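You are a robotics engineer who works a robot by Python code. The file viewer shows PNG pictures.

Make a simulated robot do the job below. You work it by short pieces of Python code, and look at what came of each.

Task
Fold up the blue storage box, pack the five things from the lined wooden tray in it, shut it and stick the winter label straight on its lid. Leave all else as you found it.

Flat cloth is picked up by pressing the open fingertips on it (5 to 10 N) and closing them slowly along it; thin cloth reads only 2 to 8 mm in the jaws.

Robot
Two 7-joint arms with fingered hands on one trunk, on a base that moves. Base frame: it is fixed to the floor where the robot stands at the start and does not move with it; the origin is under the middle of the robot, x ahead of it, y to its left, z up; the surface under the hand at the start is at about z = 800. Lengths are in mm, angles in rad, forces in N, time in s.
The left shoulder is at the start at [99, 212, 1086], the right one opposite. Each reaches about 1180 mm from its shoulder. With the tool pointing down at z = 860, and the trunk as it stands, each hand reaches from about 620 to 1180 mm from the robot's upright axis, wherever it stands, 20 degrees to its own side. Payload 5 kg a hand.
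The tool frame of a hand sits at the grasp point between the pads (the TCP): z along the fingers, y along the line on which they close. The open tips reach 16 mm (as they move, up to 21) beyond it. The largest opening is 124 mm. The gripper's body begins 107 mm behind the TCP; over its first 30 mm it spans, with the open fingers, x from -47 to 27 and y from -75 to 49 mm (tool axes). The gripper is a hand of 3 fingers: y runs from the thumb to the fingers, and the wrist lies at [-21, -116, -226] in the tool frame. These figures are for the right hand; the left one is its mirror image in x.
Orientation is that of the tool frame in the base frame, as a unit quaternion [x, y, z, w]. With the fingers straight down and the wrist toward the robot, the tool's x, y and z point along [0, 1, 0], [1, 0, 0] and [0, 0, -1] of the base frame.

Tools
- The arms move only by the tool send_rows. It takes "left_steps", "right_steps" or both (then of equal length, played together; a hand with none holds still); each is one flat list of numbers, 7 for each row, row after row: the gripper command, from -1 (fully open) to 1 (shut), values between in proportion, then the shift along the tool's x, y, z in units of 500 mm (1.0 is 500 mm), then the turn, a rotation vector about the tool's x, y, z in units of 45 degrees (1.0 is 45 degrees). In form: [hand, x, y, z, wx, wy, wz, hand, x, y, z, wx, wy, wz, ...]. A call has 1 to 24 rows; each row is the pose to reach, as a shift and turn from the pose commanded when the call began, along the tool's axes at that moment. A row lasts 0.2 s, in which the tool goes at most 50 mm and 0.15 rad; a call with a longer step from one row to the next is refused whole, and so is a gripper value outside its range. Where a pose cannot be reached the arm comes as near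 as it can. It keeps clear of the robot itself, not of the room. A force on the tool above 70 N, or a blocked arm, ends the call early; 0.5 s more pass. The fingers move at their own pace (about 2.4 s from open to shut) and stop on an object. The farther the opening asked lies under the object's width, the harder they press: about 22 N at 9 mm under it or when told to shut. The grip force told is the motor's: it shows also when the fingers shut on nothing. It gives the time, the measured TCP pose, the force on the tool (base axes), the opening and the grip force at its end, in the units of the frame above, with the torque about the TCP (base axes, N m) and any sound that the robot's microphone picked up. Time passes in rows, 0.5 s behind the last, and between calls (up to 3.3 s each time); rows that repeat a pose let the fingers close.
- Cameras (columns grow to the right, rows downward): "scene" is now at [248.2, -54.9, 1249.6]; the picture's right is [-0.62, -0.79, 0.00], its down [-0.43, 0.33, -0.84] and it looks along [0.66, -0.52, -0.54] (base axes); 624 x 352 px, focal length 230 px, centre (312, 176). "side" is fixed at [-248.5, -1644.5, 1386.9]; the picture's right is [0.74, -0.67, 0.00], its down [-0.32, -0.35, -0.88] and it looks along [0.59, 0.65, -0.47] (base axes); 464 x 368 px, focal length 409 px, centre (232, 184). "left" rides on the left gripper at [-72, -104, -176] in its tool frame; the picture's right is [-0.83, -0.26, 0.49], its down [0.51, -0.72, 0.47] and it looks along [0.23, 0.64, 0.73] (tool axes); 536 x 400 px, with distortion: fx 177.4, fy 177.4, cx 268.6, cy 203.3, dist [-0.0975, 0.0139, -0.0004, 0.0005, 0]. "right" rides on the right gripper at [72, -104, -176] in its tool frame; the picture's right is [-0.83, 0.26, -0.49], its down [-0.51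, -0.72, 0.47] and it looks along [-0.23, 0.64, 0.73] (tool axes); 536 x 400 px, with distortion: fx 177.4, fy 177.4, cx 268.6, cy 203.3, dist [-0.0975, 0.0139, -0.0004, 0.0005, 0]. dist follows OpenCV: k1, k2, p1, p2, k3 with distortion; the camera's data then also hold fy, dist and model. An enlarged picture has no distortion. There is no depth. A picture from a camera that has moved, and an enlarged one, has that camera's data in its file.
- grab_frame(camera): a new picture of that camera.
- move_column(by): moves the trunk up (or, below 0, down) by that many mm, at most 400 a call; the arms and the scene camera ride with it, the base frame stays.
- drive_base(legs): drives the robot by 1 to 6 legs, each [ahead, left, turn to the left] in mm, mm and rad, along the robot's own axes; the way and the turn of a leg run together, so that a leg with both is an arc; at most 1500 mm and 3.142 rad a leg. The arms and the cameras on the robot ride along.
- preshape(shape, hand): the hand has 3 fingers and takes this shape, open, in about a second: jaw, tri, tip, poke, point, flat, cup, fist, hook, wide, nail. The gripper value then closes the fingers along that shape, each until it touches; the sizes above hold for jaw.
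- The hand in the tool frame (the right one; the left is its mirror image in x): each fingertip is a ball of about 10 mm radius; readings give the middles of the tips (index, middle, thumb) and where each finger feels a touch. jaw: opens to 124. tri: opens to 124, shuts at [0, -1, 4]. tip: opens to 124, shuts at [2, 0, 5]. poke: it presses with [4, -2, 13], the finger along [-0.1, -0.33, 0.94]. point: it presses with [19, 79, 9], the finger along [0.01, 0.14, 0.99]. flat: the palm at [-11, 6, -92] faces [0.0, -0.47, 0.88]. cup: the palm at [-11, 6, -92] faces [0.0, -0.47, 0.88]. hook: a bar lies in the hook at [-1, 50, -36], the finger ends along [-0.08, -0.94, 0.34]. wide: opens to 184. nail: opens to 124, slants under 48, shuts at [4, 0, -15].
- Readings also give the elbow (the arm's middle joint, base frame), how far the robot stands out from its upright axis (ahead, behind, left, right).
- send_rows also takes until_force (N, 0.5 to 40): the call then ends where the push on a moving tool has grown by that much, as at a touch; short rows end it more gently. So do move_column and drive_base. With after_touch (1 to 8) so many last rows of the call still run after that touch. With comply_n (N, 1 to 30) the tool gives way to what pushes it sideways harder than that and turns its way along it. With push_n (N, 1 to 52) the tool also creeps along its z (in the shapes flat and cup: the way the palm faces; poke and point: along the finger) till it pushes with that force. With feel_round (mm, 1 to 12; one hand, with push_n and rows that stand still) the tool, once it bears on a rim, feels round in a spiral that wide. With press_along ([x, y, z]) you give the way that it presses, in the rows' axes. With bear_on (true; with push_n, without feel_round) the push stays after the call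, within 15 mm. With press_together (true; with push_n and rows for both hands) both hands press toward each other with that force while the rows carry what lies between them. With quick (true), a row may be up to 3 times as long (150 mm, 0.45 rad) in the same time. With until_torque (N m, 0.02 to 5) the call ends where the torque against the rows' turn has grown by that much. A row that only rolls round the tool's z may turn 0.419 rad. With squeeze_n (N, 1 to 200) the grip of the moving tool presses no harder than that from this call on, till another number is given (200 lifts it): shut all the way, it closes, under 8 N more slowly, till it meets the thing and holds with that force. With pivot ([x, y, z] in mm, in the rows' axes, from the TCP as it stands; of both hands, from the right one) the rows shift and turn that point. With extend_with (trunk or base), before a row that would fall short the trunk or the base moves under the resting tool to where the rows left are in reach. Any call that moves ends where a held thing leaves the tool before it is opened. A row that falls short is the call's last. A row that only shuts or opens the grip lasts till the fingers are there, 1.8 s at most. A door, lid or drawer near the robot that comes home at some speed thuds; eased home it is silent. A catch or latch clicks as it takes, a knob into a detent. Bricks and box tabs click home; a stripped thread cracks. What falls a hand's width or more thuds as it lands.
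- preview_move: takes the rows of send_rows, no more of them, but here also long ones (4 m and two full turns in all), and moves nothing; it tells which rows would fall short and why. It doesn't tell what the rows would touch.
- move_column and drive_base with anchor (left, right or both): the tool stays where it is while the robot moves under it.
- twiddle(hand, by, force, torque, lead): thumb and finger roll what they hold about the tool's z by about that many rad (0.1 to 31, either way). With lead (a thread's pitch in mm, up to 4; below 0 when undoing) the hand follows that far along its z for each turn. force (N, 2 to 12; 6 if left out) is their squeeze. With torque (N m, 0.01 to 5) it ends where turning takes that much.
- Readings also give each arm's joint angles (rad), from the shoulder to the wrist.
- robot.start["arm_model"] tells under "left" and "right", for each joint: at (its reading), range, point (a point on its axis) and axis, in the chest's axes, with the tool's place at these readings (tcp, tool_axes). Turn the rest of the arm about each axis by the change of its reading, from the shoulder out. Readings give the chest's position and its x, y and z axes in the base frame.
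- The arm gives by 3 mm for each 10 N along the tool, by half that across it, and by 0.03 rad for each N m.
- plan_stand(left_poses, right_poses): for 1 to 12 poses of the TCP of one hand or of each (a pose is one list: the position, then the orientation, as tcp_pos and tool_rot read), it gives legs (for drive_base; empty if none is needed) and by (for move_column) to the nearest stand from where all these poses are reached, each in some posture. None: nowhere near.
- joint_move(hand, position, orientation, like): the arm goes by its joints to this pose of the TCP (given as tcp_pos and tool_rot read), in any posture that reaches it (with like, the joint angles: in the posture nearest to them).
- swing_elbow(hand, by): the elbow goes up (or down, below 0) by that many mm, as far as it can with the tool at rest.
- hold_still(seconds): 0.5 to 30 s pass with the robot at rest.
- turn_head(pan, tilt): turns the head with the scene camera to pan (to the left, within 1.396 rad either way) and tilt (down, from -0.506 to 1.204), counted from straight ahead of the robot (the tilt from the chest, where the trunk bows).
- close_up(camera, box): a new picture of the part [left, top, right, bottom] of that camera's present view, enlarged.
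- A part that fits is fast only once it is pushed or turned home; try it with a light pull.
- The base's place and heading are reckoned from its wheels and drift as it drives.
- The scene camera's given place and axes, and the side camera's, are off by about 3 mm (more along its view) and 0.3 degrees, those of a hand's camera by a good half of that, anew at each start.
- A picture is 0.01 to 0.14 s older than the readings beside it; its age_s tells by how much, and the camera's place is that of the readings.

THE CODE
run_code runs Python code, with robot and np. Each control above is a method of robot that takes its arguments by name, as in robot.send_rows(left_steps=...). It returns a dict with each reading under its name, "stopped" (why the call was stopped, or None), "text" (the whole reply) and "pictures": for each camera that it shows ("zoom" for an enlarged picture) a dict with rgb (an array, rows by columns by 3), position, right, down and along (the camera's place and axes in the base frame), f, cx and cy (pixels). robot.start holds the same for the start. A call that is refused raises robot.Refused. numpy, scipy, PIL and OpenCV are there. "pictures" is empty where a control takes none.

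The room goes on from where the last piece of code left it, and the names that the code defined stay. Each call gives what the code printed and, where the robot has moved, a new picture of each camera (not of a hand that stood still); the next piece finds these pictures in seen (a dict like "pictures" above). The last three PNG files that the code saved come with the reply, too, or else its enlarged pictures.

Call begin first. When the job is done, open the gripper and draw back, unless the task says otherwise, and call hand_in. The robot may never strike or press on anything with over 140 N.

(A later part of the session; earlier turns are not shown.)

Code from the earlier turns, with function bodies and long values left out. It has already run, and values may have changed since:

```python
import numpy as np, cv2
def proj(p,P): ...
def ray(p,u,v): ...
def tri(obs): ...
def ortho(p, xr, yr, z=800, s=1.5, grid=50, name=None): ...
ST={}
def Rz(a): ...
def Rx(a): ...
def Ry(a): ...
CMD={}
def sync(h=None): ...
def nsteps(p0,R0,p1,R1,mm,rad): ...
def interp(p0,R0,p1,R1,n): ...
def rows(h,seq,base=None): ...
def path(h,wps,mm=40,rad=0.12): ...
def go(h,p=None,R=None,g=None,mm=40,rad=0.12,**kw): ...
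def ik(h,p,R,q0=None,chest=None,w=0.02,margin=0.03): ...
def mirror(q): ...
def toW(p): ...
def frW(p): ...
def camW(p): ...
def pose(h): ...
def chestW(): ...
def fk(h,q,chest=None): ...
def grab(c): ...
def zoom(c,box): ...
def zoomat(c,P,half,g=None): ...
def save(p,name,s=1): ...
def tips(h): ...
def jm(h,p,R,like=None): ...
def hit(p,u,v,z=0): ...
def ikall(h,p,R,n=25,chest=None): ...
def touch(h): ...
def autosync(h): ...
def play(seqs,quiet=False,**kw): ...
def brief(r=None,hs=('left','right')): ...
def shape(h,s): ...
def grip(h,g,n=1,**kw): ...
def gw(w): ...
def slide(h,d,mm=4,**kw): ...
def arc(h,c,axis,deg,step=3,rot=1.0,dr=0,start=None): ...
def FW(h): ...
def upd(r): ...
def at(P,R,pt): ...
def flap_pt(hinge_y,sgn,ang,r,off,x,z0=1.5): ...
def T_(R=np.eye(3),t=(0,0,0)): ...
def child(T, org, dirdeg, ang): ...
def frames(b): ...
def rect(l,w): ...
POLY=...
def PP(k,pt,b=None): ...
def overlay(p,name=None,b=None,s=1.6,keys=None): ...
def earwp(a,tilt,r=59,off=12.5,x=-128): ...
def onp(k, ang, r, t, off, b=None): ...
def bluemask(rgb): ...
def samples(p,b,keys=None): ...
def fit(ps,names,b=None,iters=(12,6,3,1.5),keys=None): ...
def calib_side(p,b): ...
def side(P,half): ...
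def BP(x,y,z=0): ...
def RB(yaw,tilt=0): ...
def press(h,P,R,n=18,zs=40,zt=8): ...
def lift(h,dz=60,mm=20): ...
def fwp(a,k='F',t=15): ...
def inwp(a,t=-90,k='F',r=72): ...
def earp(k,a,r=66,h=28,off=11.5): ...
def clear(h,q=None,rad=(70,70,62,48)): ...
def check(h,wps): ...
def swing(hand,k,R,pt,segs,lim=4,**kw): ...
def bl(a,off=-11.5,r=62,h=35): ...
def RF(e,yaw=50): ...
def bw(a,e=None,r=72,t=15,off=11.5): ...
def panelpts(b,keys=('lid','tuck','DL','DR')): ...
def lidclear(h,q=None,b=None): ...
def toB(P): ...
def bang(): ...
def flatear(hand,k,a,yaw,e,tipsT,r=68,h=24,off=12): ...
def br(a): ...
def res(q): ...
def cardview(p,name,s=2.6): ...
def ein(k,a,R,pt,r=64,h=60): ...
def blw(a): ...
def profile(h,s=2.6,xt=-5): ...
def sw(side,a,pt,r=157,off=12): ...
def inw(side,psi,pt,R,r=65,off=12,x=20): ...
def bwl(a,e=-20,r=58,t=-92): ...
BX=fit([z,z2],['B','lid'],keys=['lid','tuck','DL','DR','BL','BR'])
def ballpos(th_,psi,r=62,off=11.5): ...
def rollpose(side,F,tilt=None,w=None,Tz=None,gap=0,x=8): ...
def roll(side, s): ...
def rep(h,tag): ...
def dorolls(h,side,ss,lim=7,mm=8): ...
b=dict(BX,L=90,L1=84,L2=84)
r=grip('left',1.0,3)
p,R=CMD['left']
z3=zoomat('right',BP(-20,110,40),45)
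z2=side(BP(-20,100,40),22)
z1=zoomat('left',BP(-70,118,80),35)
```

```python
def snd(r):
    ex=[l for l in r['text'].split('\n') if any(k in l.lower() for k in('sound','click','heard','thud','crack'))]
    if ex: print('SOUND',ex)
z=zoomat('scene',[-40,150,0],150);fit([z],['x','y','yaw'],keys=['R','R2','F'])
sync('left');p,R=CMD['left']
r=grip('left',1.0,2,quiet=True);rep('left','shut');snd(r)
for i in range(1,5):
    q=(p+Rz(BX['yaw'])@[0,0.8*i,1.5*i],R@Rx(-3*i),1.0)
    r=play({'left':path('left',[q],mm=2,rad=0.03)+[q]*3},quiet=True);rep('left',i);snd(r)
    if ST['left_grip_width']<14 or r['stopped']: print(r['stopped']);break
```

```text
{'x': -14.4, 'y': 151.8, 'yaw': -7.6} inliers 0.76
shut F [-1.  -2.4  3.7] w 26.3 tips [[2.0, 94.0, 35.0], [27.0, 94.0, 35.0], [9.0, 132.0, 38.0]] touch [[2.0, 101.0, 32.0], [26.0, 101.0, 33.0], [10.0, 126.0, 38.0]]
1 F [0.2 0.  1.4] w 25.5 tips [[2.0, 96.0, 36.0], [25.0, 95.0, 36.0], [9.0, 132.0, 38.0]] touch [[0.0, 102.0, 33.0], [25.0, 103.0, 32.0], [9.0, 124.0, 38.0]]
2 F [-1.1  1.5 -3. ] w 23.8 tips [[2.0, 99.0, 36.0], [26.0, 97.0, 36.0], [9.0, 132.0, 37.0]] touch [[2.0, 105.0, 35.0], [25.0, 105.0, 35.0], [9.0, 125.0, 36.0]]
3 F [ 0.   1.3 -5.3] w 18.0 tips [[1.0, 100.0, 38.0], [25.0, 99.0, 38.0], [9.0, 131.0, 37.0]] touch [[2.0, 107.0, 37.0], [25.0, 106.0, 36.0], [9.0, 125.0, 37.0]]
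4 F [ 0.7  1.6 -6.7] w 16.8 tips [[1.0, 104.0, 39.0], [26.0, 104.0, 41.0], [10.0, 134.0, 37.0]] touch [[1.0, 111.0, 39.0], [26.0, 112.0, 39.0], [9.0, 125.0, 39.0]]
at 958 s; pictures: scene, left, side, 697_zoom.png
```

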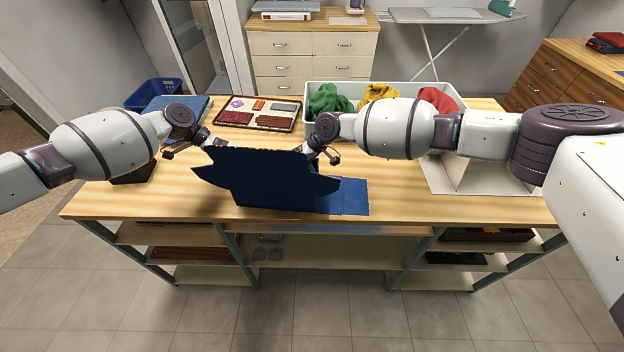

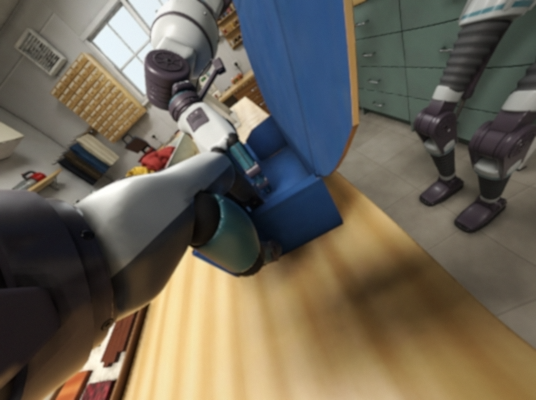

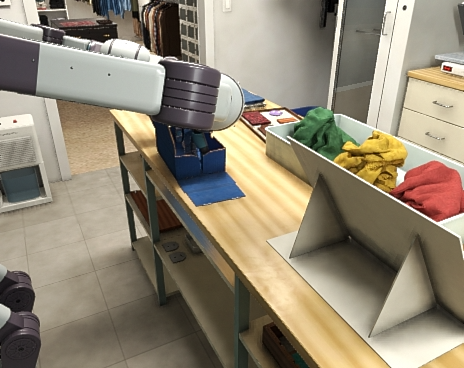

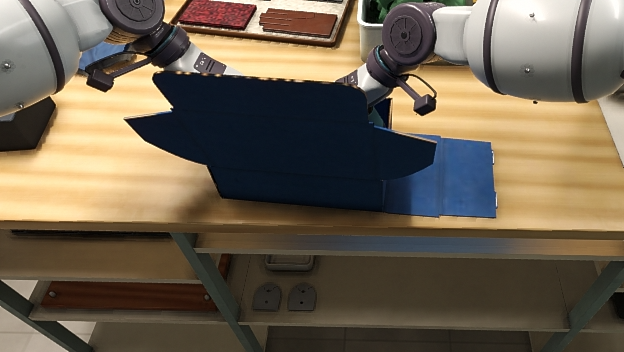

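```python
for i in range(5,9):
    q=(p+Rz(BX['yaw'])@[0,3.2+1.3*(i-4),6-0.3*(i-4)],R@Rx(-3*i),1.0)
    r=play({'left':path('left',[q],mm=2,rad=0.03)+[q]*3},quiet=True);rep('left',i);snd(r);print(ST['left_grip_force'])
    if ST['left_grip_width']<10 or r['stopped']: print(r['stopped']);break
z3=zoomat('right',BP(-20,110,40),45);save(z3,'o3.png',1.6)
```

```text
5 F [-0.5  2.2 -7.1] w 16.1 tips [[1.0, 107.0, 41.0], [26.0, 106.0, 41.0], [9.0, 133.0, 37.0]] touch [[1.0, 113.0, 40.0], [25.0, 113.0, 40.0], [9.0, 125.0, 38.0]]
21.8
6 F [ 0.9  1.7 -6.4] w 15.8 tips [[0.0, 109.0, 40.0], [25.0, 109.0, 42.0], [8.0, 134.0, 37.0]] touch [[1.0, 116.0, 41.0], [25.0, 116.0, 42.0], [8.0, 126.0, 37.0]]
22.0
7 F [-0.3  0.6 -7.4] w 13.7 tips [[2.0, 109.0, 42.0], [26.0, 107.0, 42.0], [10.0, 132.0, 37.0]] touch [[2.0, 113.0, 41.0], [26.0, 115.0, 41.0], [10.0, 124.0, 36.0]]
21.2
8 F [-0.3 -2.5 -7.6] w 13.4 tips [[1.0, 108.0, 41.0], [26.0, 108.0, 42.0], [9.0, 133.0, 36.0]] touch [[1.0, 115.0, 41.0], [26.0, 115.0, 42.0], [8.0, 124.0, 36.0]]
22.4
at 963 s; pictures: scene, left, side, o3.png
```

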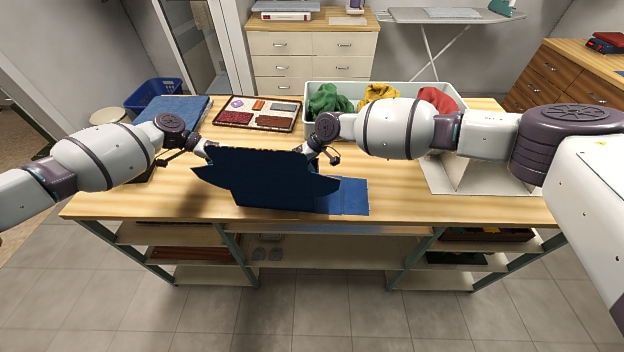

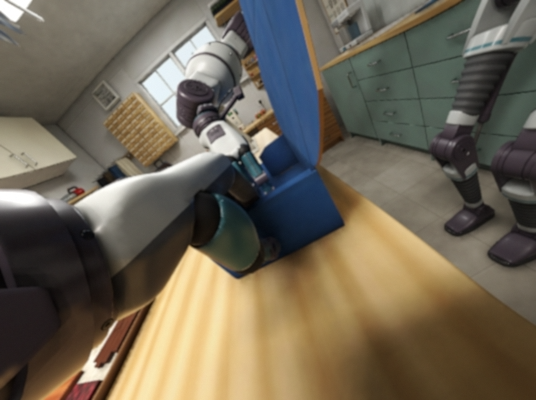

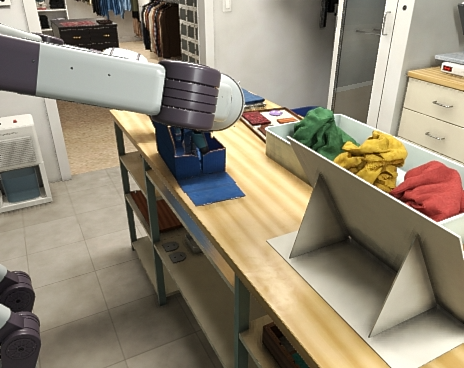

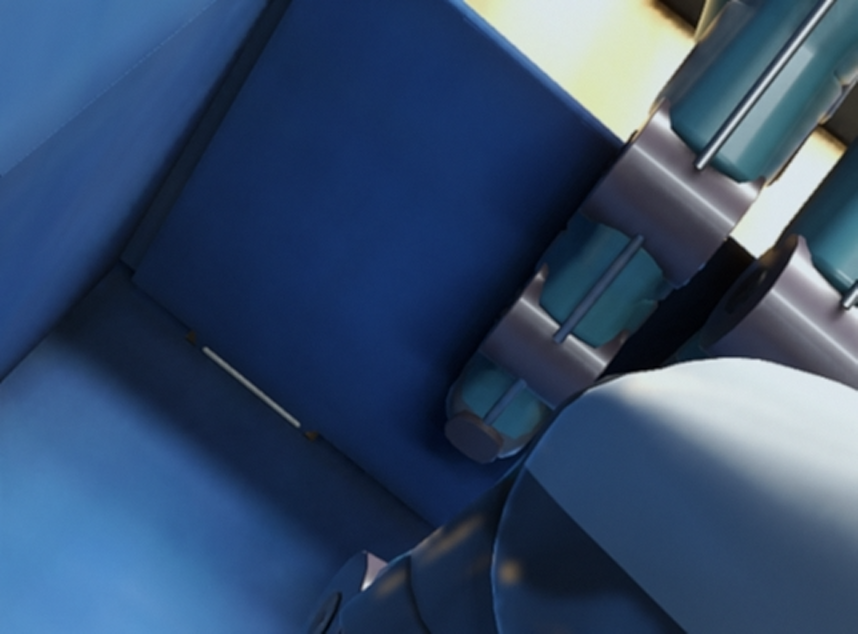

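```python
for i,(tl,dy,dz) in enumerate([(-18,7,3),(-12,6,0),(-6,6,-2),(0,6,-3),(5,6,-4)]):
    q=(p+Rz(BX['yaw'])@[0,dy,dz],R@Rx(tl),1.0)
    r=play({'left':path('left',[q],mm=2,rad=0.03)+[q]*3},quiet=True);rep('left',i);snd(r)
    if r['stopped']: print(r['stopped']);break
print([k for k in r if k not in robot.start])
z3=zoomat('right',BP(-30,115,20),30);save(z3,'o3.png',1.6)
```

```text
0 F [ 1.   0.5 -1.8] w 12.6 tips [[0.0, 108.0, 40.0], [25.0, 107.0, 40.0], [9.0, 132.0, 36.0]] touch [[1.0, 115.0, 40.0], [25.0, 114.0, 40.0], [9.0, 124.0, 36.0]]
1 F [0.5 2.3 5.8] w 11.8 tips [[-1.0, 107.0, 38.0], [25.0, 107.0, 40.0], [8.0, 132.0, 36.0]] touch [[-1.0, 115.0, 38.0], [25.0, 115.0, 38.0], [8.0, 124.0, 37.0]]
2 F [ 1.   1.2 10. ] w 11.6 tips [[1.0, 108.0, 38.0], [26.0, 106.0, 39.0], [9.0, 132.0, 38.0]] touch [[2.0, 115.0, 37.0], [26.0, 115.0, 39.0], [9.0, 125.0, 38.0]]
SOUND ['heard: click, click']
3 F [ 0.7 -1.1 10.8] w 12.0 tips [[1.0, 108.0, 35.0], [24.0, 107.0, 36.0], [8.0, 132.0, 38.0]] touch [[1.0, 115.0, 35.0], [25.0, 115.0, 36.0], [8.0, 125.0, 38.0]]
4 F [ 1.2 -1.  12.7] w 12.1 tips [[2.0, 108.0, 35.0], [26.0, 108.0, 36.0], [10.0, 132.0, 40.0]] touch [[2.0, 115.0, 35.0], [25.0, 116.0, 37.0], [10.0, 125.0, 40.0]]
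['left_mean force', 'left_touch', 'right_mean force', 'right_still pressing with', 'right_touch', "left joints allow a turn about the tool's z of", 'stops so far']
at 970 s; pictures: scene, left, side, o3.png
```

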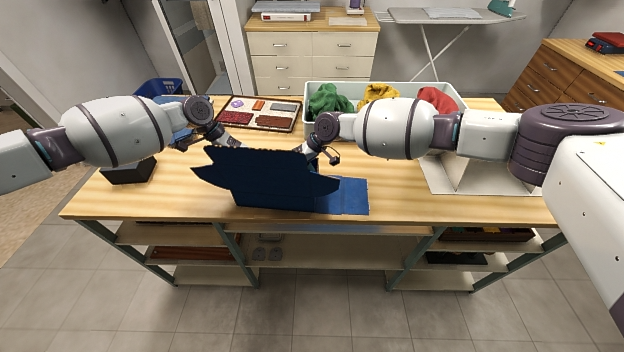

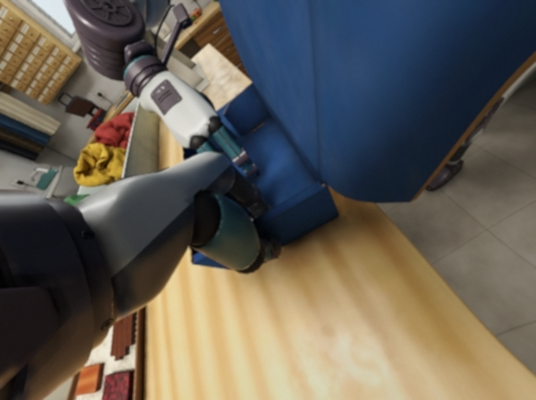

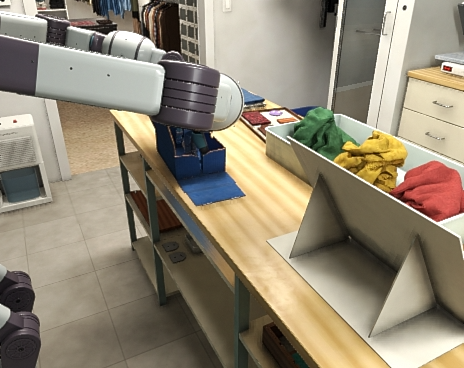

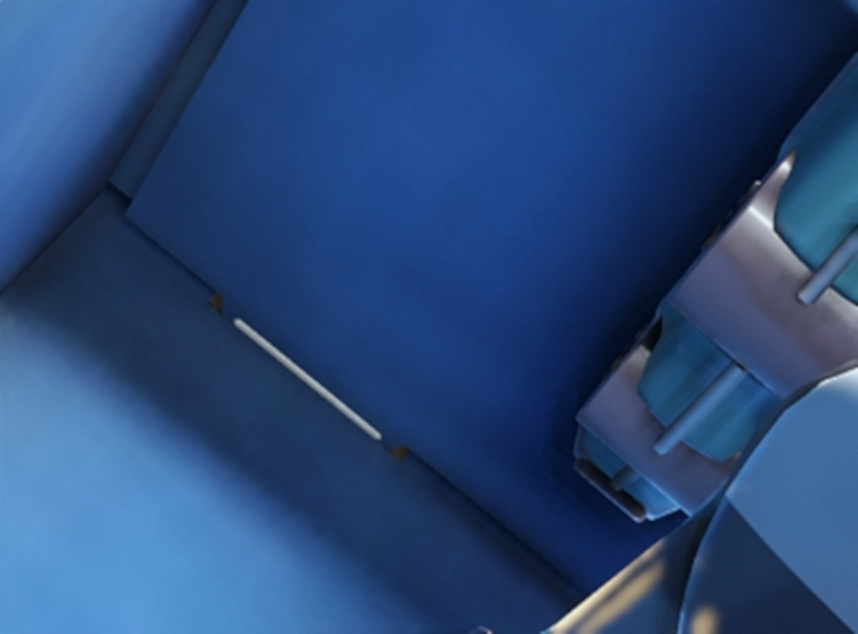

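```python
q=(p+Rz(BX['yaw'])@[0,6,1],R,1.0)
play({'left':path('left',[q],mm=2,rad=0.04)},quiet=True)
r=grip('left',gw(45),2);snd(r)
lift('left',120)
go('left',BP(20,300,220),RB(-90))
BX.update(L=90,L1=90,L2=90)
z3=zoomat('right',BP(0,115,40),70);overlay(z3,'o3.png');z1=zoomat('left',BP(0,115,60),80);save(z1,'o1.png',1.6)
```

```text
L [ 11.6 273.8  40. ] F [-0.3 -0.2  0.1] w 47.2 gf 0.0 touch None
L [ 11.4 274.  159. ] F [ 1.1 -0.5 -0.2] w 47.2 gf 0.1 touch None
L [ 44.3 445.4 219.7] F [ 1.1  0.  -0.5] w 47.2 gf 0.0 touch None
at 977 s; pictures: scene, left, side, o3.png, o1.png
```

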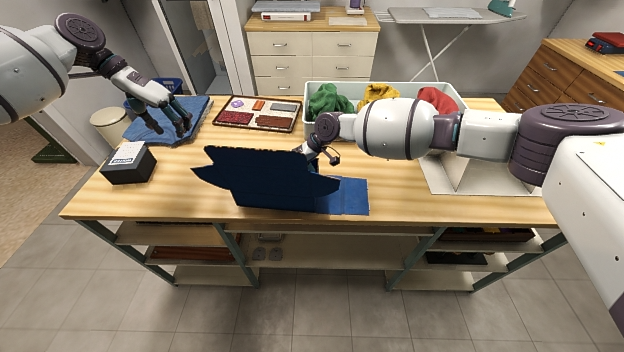

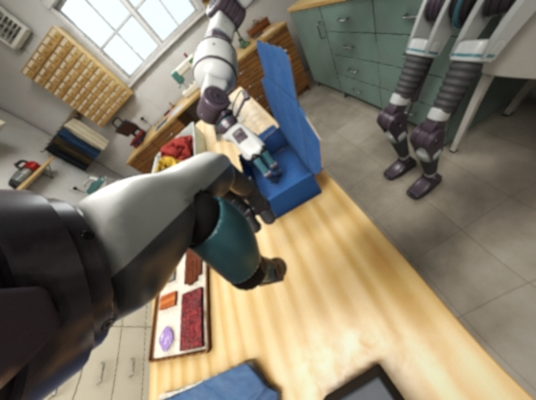

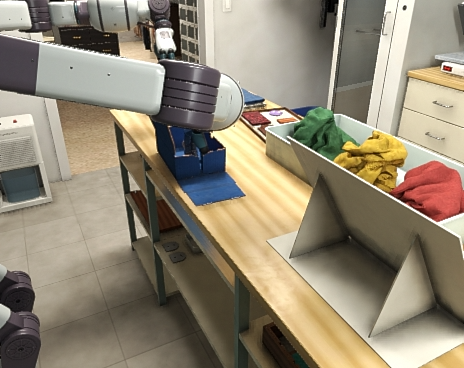

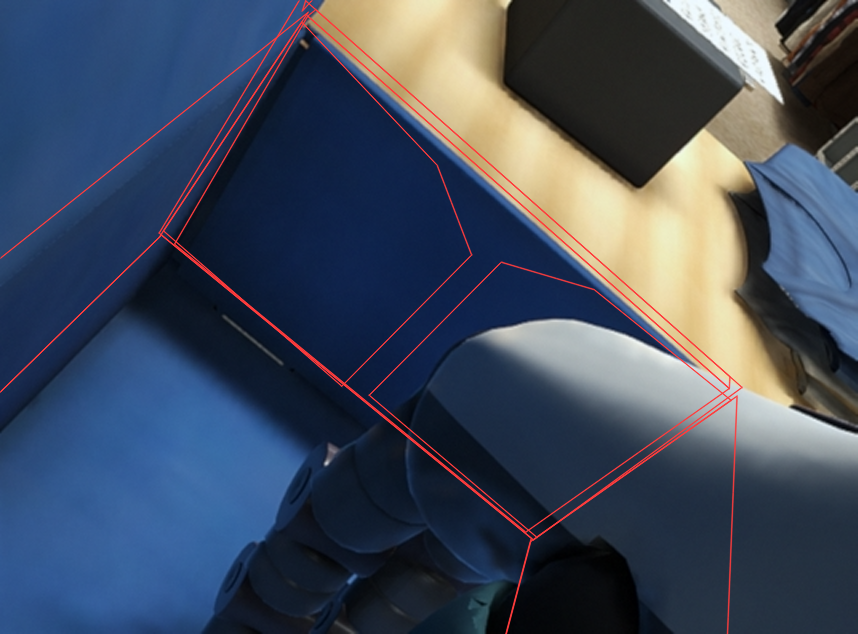

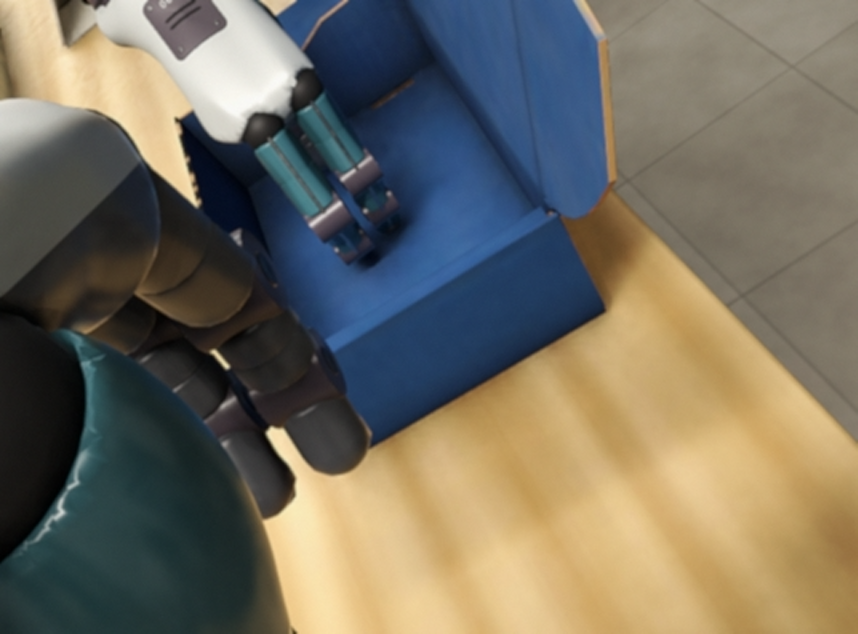

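```python
lift('right',130)
go('right',[0,-60,240],RB(90))
RL=RB(-90);P=BP(-5,122,58)
q,ep,er=ik('left',P,RL);print(lidclear('left',q))
play({'left':path('left',[(P+[0,0,100],RL,gw(45))])})
go('left',P,mm=15,until_force=4)
grip('left',1.0,2);rep('left','pinch')
p,R=CMD['left']
go('left',p+[25,150,1],Rz(3)@R,mm=10)
z=zoomat('scene',[-20,280,0],150);z2=side([0,280,70],80)
BX=fit([z,z2],['x','y','yaw'],dict(BX,x=BX['x']+28,y=BX['y']+150,yaw=-5))
overlay(z,'o1.png');overlay(z2,'o2.png');
```

```text
R [ -5.2  95.  135.9] F [0.4 0.3 0.3] w 71.0 gf 0.1 touch None
R [ -1.8 -63.2 239.3] F [ 0.1  0.7 -0.8] w 71.0 gf 0.0 touch None
{'upper': 311, 'fore': 63, 'wrist': 107, 'palm': 61, 'cam': 30}
L [ -2.8 271.5 155.9] F [-0.1  0.7 -0.7] w 47.2 gf 0.1 touch None
L [ -1.4 274.7  59.2] F [ 0.4 -0.  -0.7] w 47.2 gf 0.0 touch None
L [ -1.5 274.5  59.2] F [ 0.6 -0.9 -0.5] w 6.9 gf 22.3 touch [[-10.8, 270.0, 54.4], [13.4, 267.8, 55.9], [-1.2, 279.9, 56.6]]
pinch F [ 0.  -0.2 -0. ] w 6.9 tips [[-13.0, 113.0, 54.0], [12.0, 111.0, 56.0], [-4.0, 137.0, 55.0]] touch [[-12.0, 118.0, 54.0], [12.0, 119.0, 56.0], [-4.0, 129.0, 57.0]]
L [ 21.7 424.1  60. ] F [-0.1  0.3 -0.1] w 6.9 gf 21.9 touch [[11.6, 421.0, 55.4], [36.3, 417.3, 56.3], [20.7, 429.2, 57.3]]
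{'x': 10.9, 'y': 306.1, 'yaw': -8.6} inliers 0.62
at 995 s; pictures: scene, right, left, side, o1.png, o2.png
```

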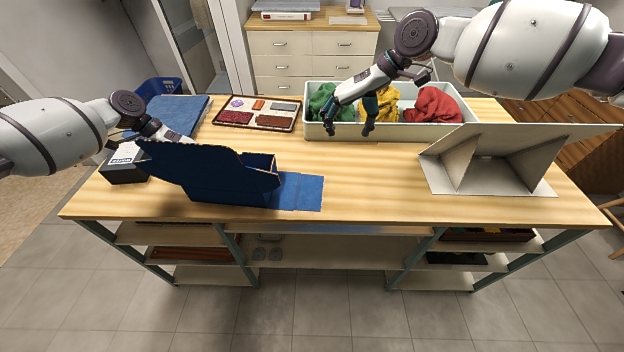

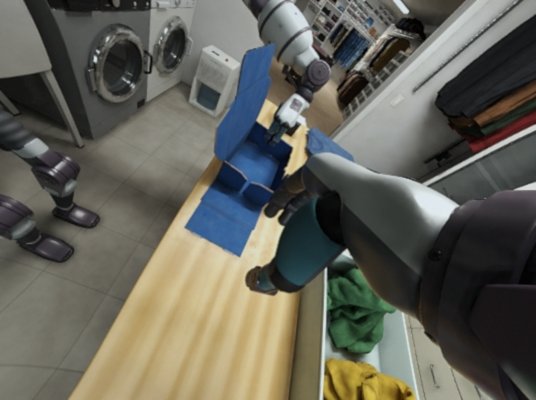

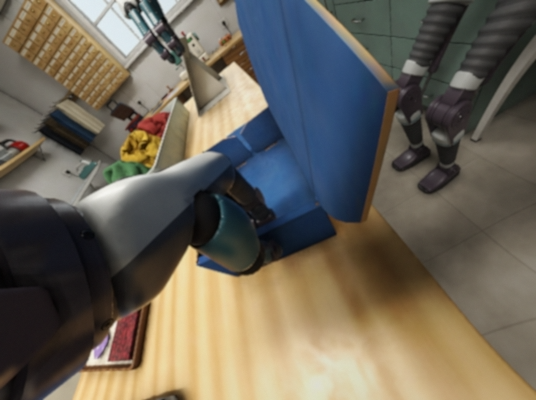

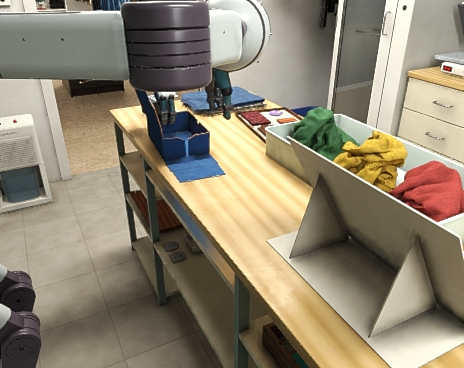

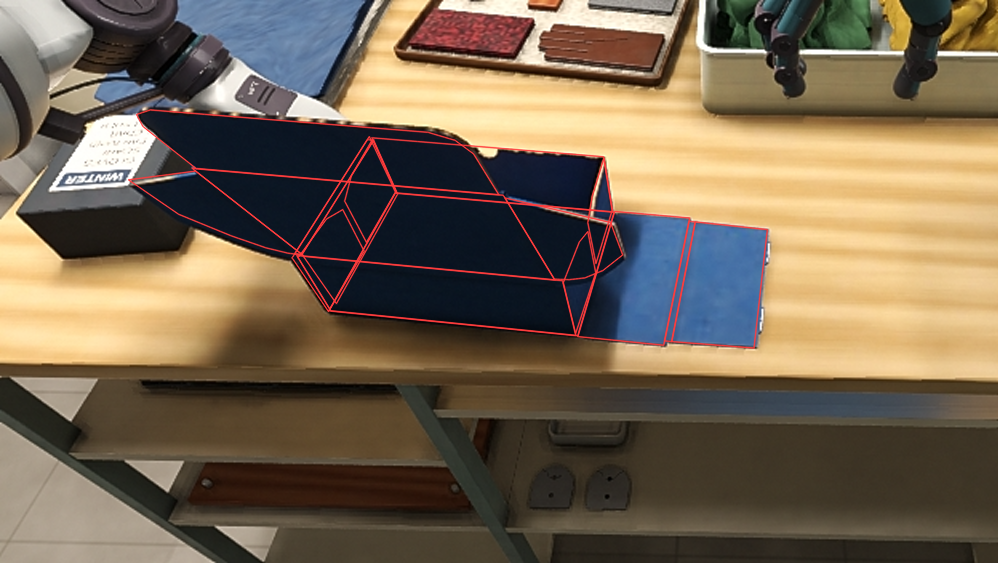

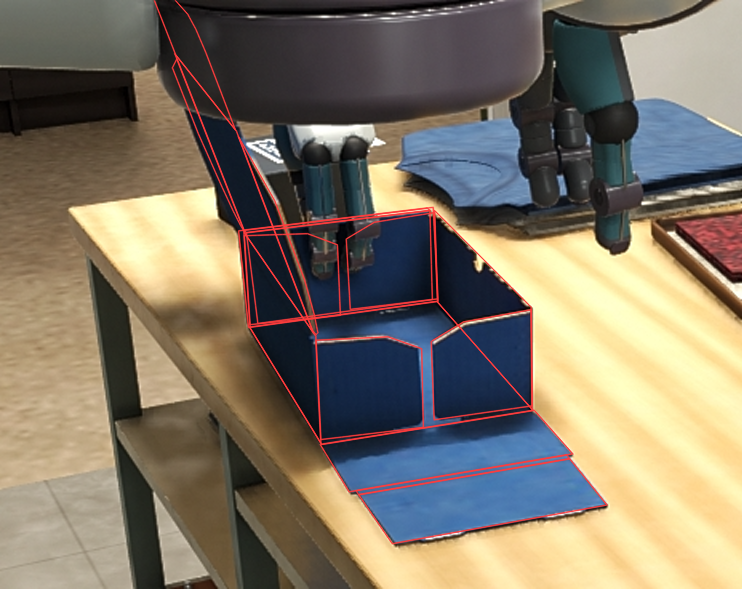

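```python
shape('right','nail');grip('right',gw(45),2,quiet=True);thr=np.array(ST['right_fingertips'][2]);print(thr)
P_flat=CMD['left']
s=arc('left',BP(-84,0,0),Rz(BX['yaw'])@[0,-1,0],17,step=1.5)
play({'left':s+[s[-1]]*2})
def frames(b,_f=frames if 'frames0' not in globals() else frames0):
    F=_f(dict(b,x=0,y=0,yaw=0))
    M=T_(Rz(b['yaw']),(b['x'],b['y'],0))@T_(np.eye(3),(-84,0,0))@T_(Ry(-b.get('pitch',0))@Rx(b.get('roll',0)))@T_(np.eye(3),(84,0,0))
    return {k:M@v for k,v in F.items()}
frames0=frames.__defaults__[0]
z=zoomat('scene',[-20,280,0],150);z2=side([0,280,70],80)
b=fit([z,z2],['pitch','roll','x','y'],dict(BX,pitch=15,roll=0))
overlay(z,'o1.png',b);overlay(z2,'o2.png',b)
print(toB(PP('R2',(80,60,0),b)).round(),toB(PP('R2',(80,-60,0),b)).round())
RR=RB(55,-15)
wps=[(at(BP(35,-340,90),RR,thr),RR),(at(BP(35,-332,19),RR,thr),RR),(at(BP(57,-286,19),RR,thr),RR)]
check('right',wps)
```

```text
[  3.  -33.4 -16.8]
L [-3.000e-01  4.272e+02  8.120e+01] F [ 0.  -0.7 -1.1] w 7.0 gf 22.1 touch [[-7.9, 424.7, 74.1], [15.3, 420.8, 82.7], [-0.1, 434.0, 78.2]]
{'pitch': 17.7, 'roll': 0.2, 'x': 15.2, 'y': 308.1} inliers 0.57
[  57. -297.   45.] [ -58. -297.    8.]
check right err 0 {'stand': 82, 'bin': 209, 'table': 126, 'disp': 616} [ 1.68  0.69 -1.76  1.69  0.78 -0.38  0.61]
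at 1002 s; pictures: scene, right, left, side, o1.png, o2.png
```

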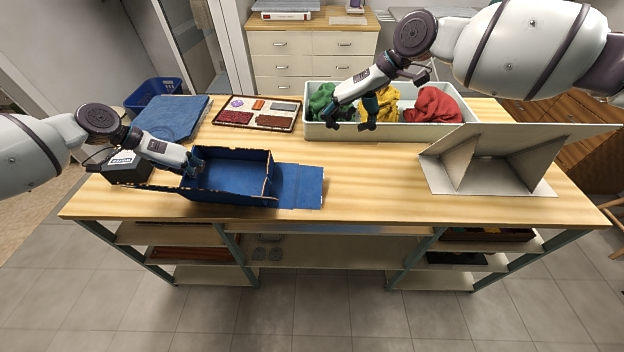

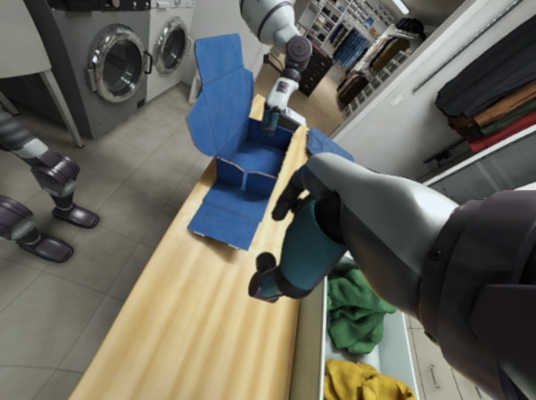

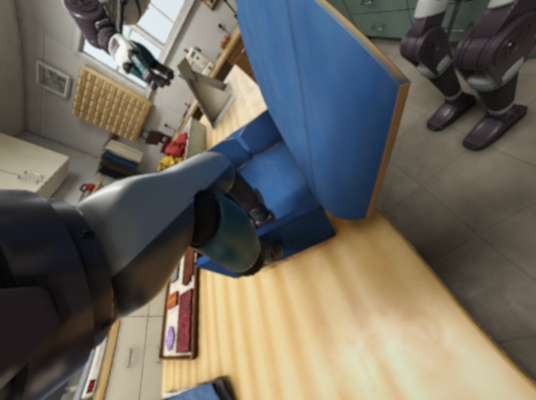

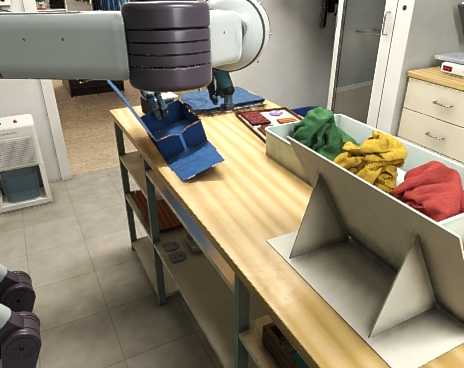

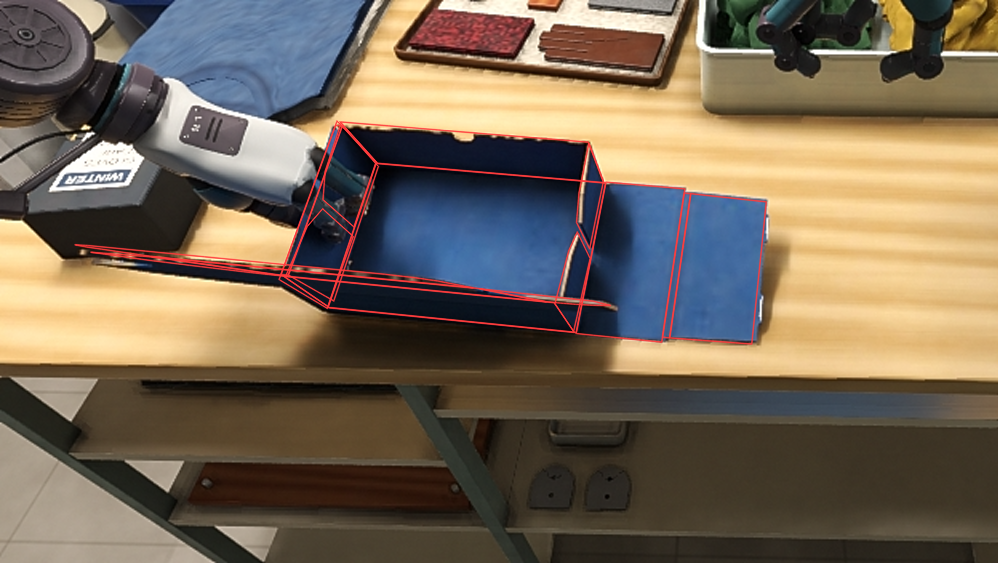

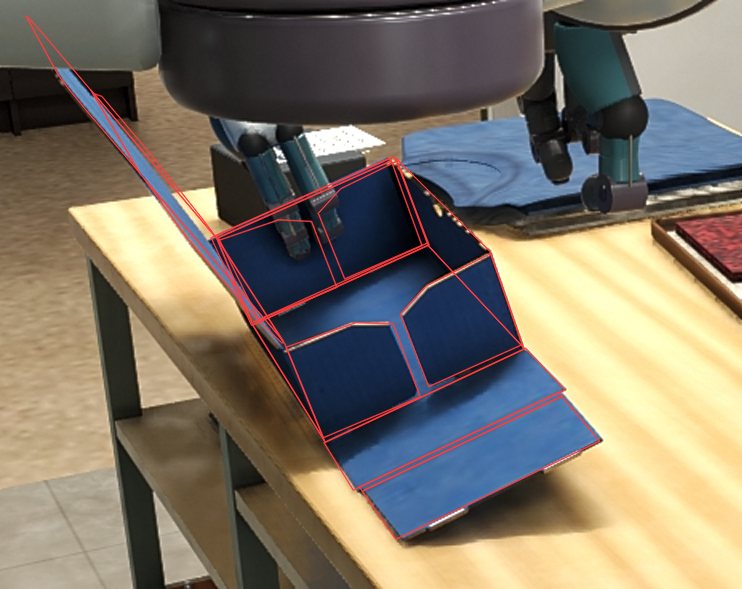

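```python
BX.update(x=b['x']-2,y=b['y']-1)
wps=[(at(BP(35,-340,90),RR,thr),RR),(at(BP(35,-332,20),RR,thr),RR),(at(BP(55,-285,20),RR,thr),RR)]
play({'right':path('right',wps[:1],mm=30)})
go('right',*wps[1],mm=6,until_force=3);print(clear('right'))
go('right',*wps[2],mm=5,until_force=2.5);rep('right','under')
s=arc('left',BP(-84,0,0),Rz(BX['yaw'])@[0,-1,0],-15,step=1.5)
play({'left':s})
grip('left',gw(60),2)
lift('left',100)
z=zoomat('scene',[-20,280,0],150);z2=side([0,280,70],80)
b=fit([z,z2],['pitch','roll','x','y','yaw'],dict(BX,pitch=3,roll=-2))
overlay(z,'o1.png',b);overlay(z2,'o2.png',b);brief()
```

```text
R [ 23.  -10.5  80.2] F [-0.5  1.1  0.6] w 45.9 gf 0.1 touch None
R [24.4 -2.  13.2] F [ 1.2 -0.2  1.5] w 45.2 gf 0.1 touch [[39.0, 18.7, 24.7], None, None]
{'stand': 84, 'bin': 236, 'table': 128, 'disp': 662}
STOPPED: stopped in row 7 (right hand): the force on the tool changed by as much as was asked; the commanded pose now lies on the row's line, as far along as the tool got
R [37.4 18.4 13.8] F [-0.3 -1.7  0.3] w 45.7 gf 0.1 touch [None, None, [12.7, 2.8, 19.7]]
under F [-0.3 -1.7  0.3] w 45.7 tips [[80.0, -257.0, 37.0], [67.0, -305.0, 68.0], [44.0, -310.0, 22.0]] touch [None, None, [45.0, -301.0, 20.0]]
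L [ 19.3 426.   62.3] F [0.4 4.4 0.5] w 7.0 gf 21.7 touch [[10.2, 425.4, 57.8], [33.9, 421.7, 61.2], [19.2, 432.6, 58.3]]
L [ 20.8 424.3  62.6] F [-0.1 -0.5  0.3] w 59.4 gf 0.0 touch None
L [ 20.4 426.8 162.7] F [ 0.5  0.6 -0.4] w 59.4 gf 0.1 touch None
{'pitch': -0.0, 'roll': -2.0, 'x': 11.6, 'y': 313.5, 'yaw': -7.5} inliers 0.40
L [ 20.4 426.8 162.7] F [ 0.5  0.6 -0.4] w 59.4 gf 0.1 touch None
R [38.5 19.2 13. ] F [0.1 0.1 0.4] w 45.0 gf 0.1 touch None
at 1016 s; pictures: scene, right, left, side, o1.png, o2.png
```

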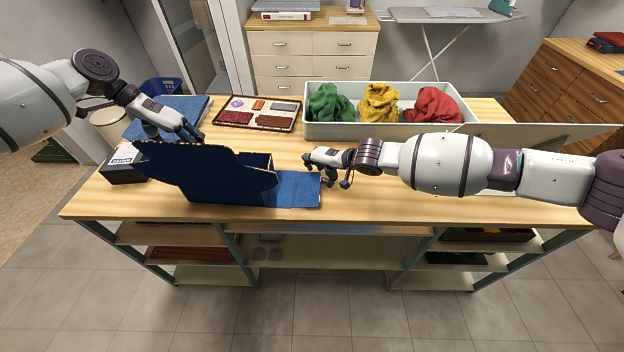

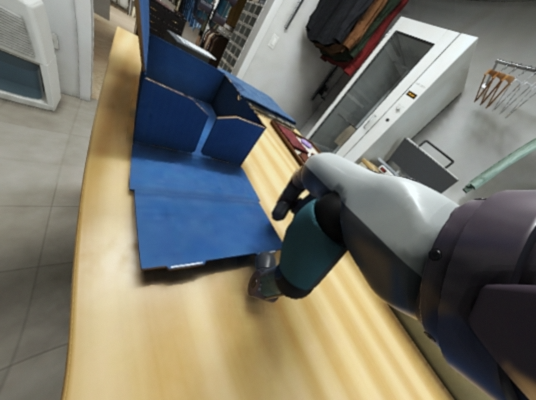

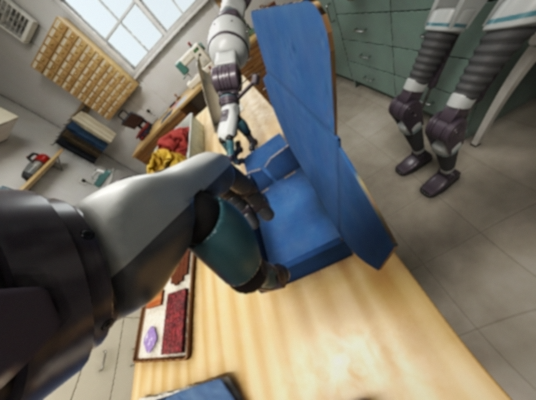

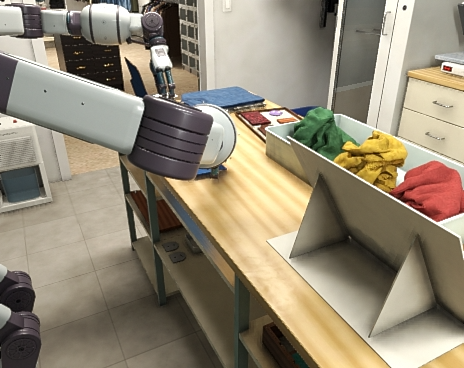

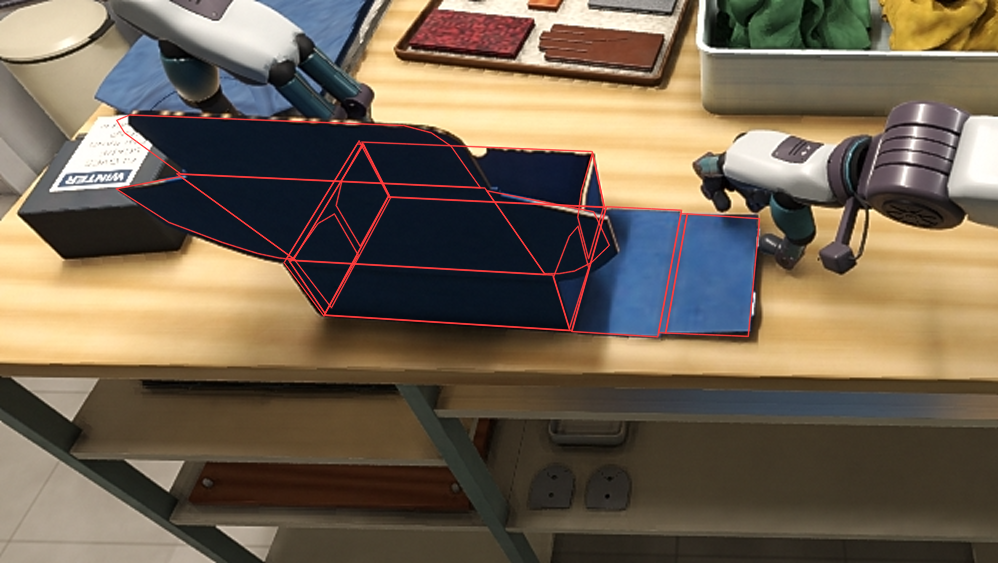

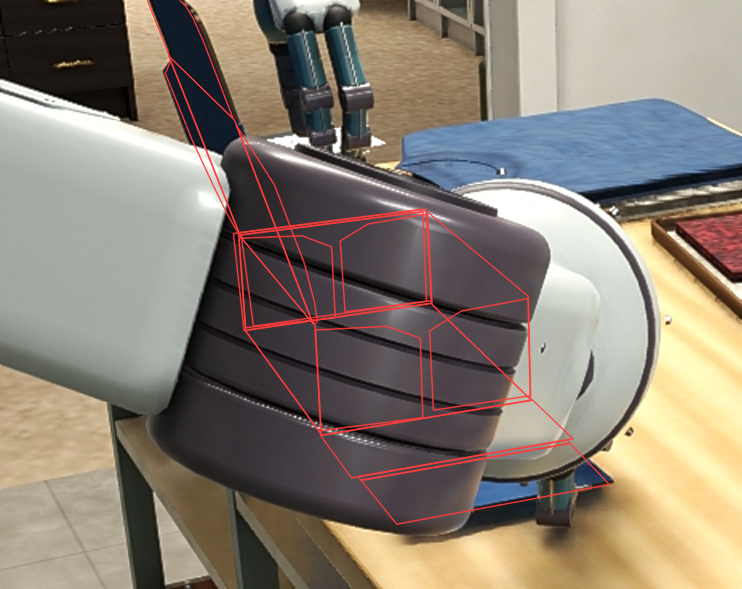

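```python
import inspect
print(POLY)
sc=grab('scene'); save(overlay(sc,b=b,s=2),'a.png')
z=side(BP(20,-250,20),45); save(overlay(z,b=b,s=1),'b.png')
r=grab('right'); save(overlay(r,b=b,s=1.8),'c.png')
rep('right','R'); rep('left','L')
```

```text
{'base': [(-82.5, -127.5), (82.5, -127.5), (82.5, 127.5), (-82.5, 127.5)], 'F': [(0, -125.5), (83, -125.5), (83, 125.5), (0, 125.5)], 'B': [(0, -125.5), (84, -125.5), (84, 125.5), (0, 125.5)], 'FL': [(0, -3), (78, -3), (78, -66), (53, -78), (0, -81)], 'FR': [(0, 3), (78, 3), (78, 66), (53, 78), (0, 81)], 'BL': [(0, 3), (78, 3), (78, 66), (53, 78), (0, 81)], 'BR': [(0, -3), (78, -3), (78, -66), (53, -78), (0, -81)], 'L': [(0, -83.5), (85, -83.5), (85, 83.5), (0, 83.5)], 'R': [(0, -83.5), (85, -83.5), (85, 83.5), (0, 83.5)], 'L1': [(0, -78.5), (7, -78.5), (7, 78.5), (0, 78.5)], 'R1': [(0, -78.5), (7, -78.5), (7, 78.5), (0, 78.5)], 'L2': [(0, -78.5), (80, -76.5), (80, 76.5), (0, 78.5)], 'R2': [(0, -78.5), (80, -76.5), (80, 76.5), (0, 78.5)], 'lid': [(0, -118.3), (157, -118.3), (157, 118.3), (0, 118.3)], 'tuck': [(0, -115), (55, -115), (70, -108), (77, -93), (77, 93), (70, 108), (55, 115), (0, 115)], 'DL': [(0, 2), (14, 4), (30, 12), (50, 33), (73, 70), (73, 128), (0, 153)], 'DR': [(0, -2), (14, -4), (30, -12), (50, -33), (73, -70), (73, -128), (0, -153)]}
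R F [0.1 0.1 0.4] w 45.0 tips [[81.0, -256.0, 36.0], [68.0, -304.0, 67.0], [45.0, -309.0, 20.0]] touch []
L F [ 0.5  0.6 -0.4] w 59.4 tips [[-17.0, 80.0, 157.0], [7.0, 81.0, 158.0], [-14.0, 161.0, 160.0]] touch []
at 1016 s; pictures: a.png, b.png, c.png
```

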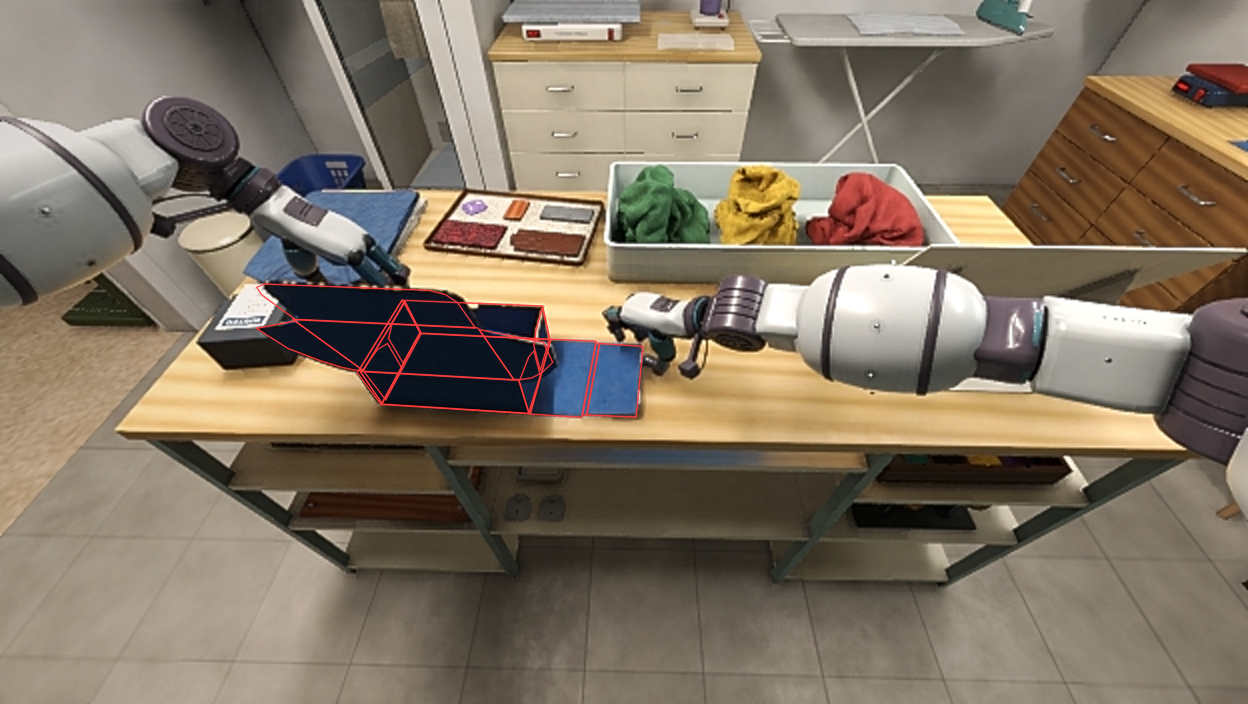

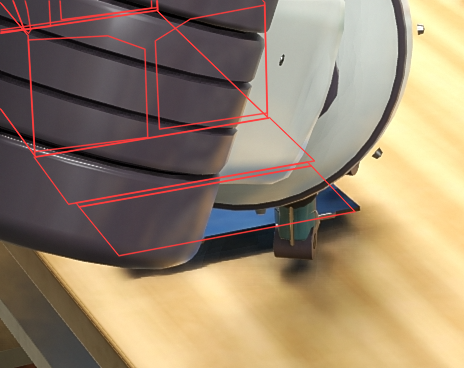

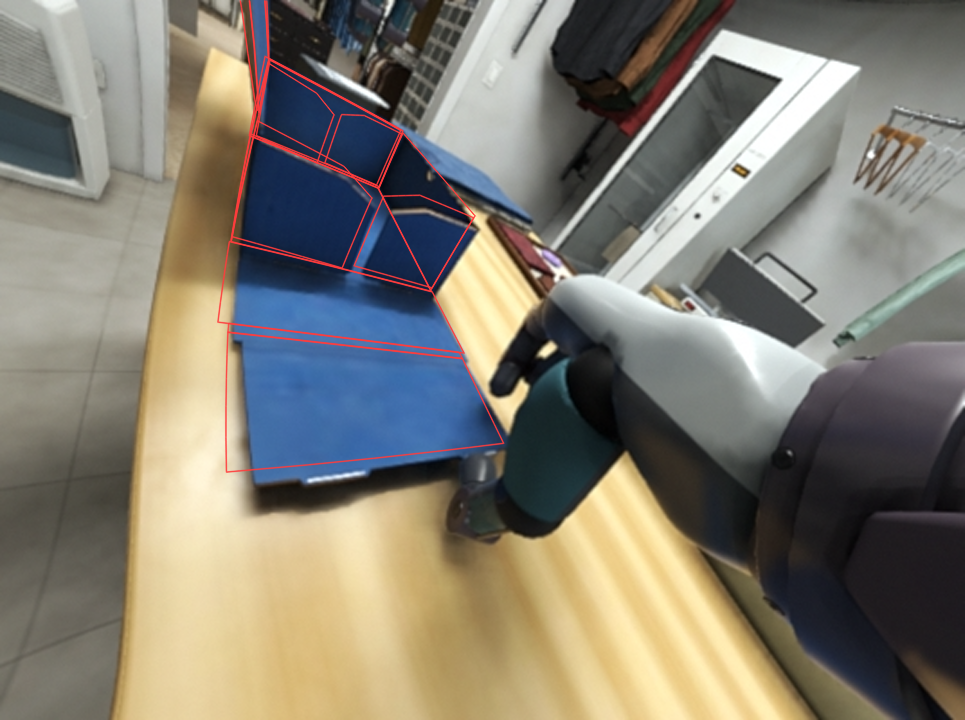

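```python
t=tips('right')[2]
z1=zoomat('right',t,50); save(z1['rgb'],'a.png')
z2=zoomat('scene',t,40); save(z2['rgb'],'b.png')
z3=side(t,25); save(z3['rgb'],'c.png')
print(t, pose('right')[0], pose('right')[0]+pose('right')[1]@np.array(thr))
```

```text
[11.48961845 -5.00984695 20.00247706] [38.45389117 19.1509335  13.        ] [11.04300923 -5.33455327 20.47693043]
at 1016 s; pictures: a.png, b.png, c.png
```

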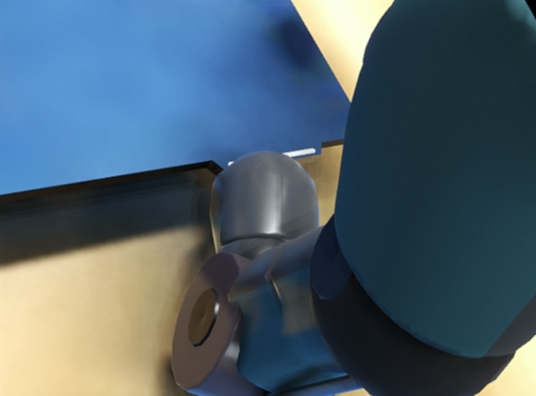

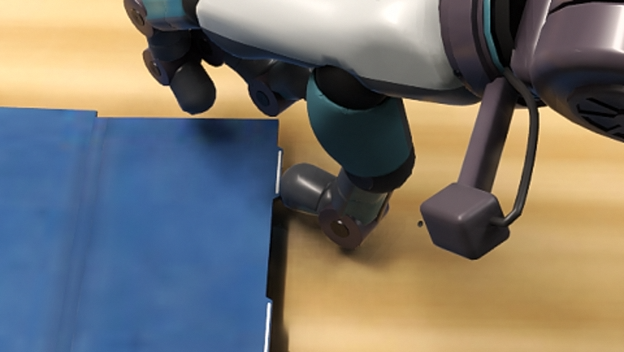

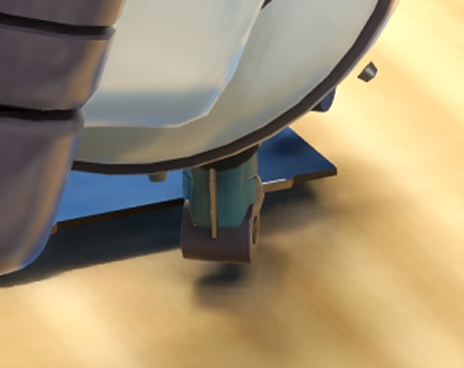

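```python
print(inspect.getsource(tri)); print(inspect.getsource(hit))
P=tri([(z2,(279,121)),(z3,(337,172))]) if 'obs' in inspect.getsource(tri) or len(inspect.signature(tri).parameters)==1 else tri(z2,(279,121),z3,(337,172))
print(P)
```

```text
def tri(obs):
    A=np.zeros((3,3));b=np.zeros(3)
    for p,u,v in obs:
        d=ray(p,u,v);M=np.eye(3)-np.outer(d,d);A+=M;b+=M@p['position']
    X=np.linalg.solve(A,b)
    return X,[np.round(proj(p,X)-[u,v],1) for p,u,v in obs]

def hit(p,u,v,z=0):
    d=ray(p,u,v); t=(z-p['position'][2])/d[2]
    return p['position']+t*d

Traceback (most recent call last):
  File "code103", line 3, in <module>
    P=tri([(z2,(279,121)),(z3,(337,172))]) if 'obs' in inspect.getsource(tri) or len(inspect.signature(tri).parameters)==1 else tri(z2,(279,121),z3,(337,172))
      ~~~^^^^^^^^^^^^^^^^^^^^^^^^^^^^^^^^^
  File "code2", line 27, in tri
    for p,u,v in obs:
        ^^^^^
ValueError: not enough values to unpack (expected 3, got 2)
at 1016 s; pictures: none, as the robot has not moved
```

```python
P,e=tri([(z2,279,121),(z3,337,172)]);print(P,e,toB(P))
P2,e=tri([(z2,279,121),(z3,337,172),(z1,360,135)]);print(P2,e)
b2=fit([grab('scene')],['x','y','yaw','R','roll'],dict(b,roll=0,R=6),keys=['base','B','lid','R','R2','R1','tuck','DL','DR','F'])
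z4=zoomat('scene',BP(0,-130,0),110); save(overlay(z4,b=b2,s=2),'a.png')
z5=side(BP(0,0,50),70); save(overlay(z5,b=b2,s=2),'b.png')
```

```text
[52.65175829  7.06654643 12.40988153] [array([ 0.1, -0.8]), array([-0.6,  0.6])] [  84.03484952 -290.7342719    12.40988153]
[52.25206382  4.7071153  13.21335896] [array([ 5.3, -1.5]), array([1.8, 1.3]), array([-8.3, -9.8])]
{'x': 14.9, 'y': 317.6, 'yaw': -6.0, 'R': -0.2, 'roll': 0.4} inliers 0.70
at 1016 s; pictures: a.png, b.png
```

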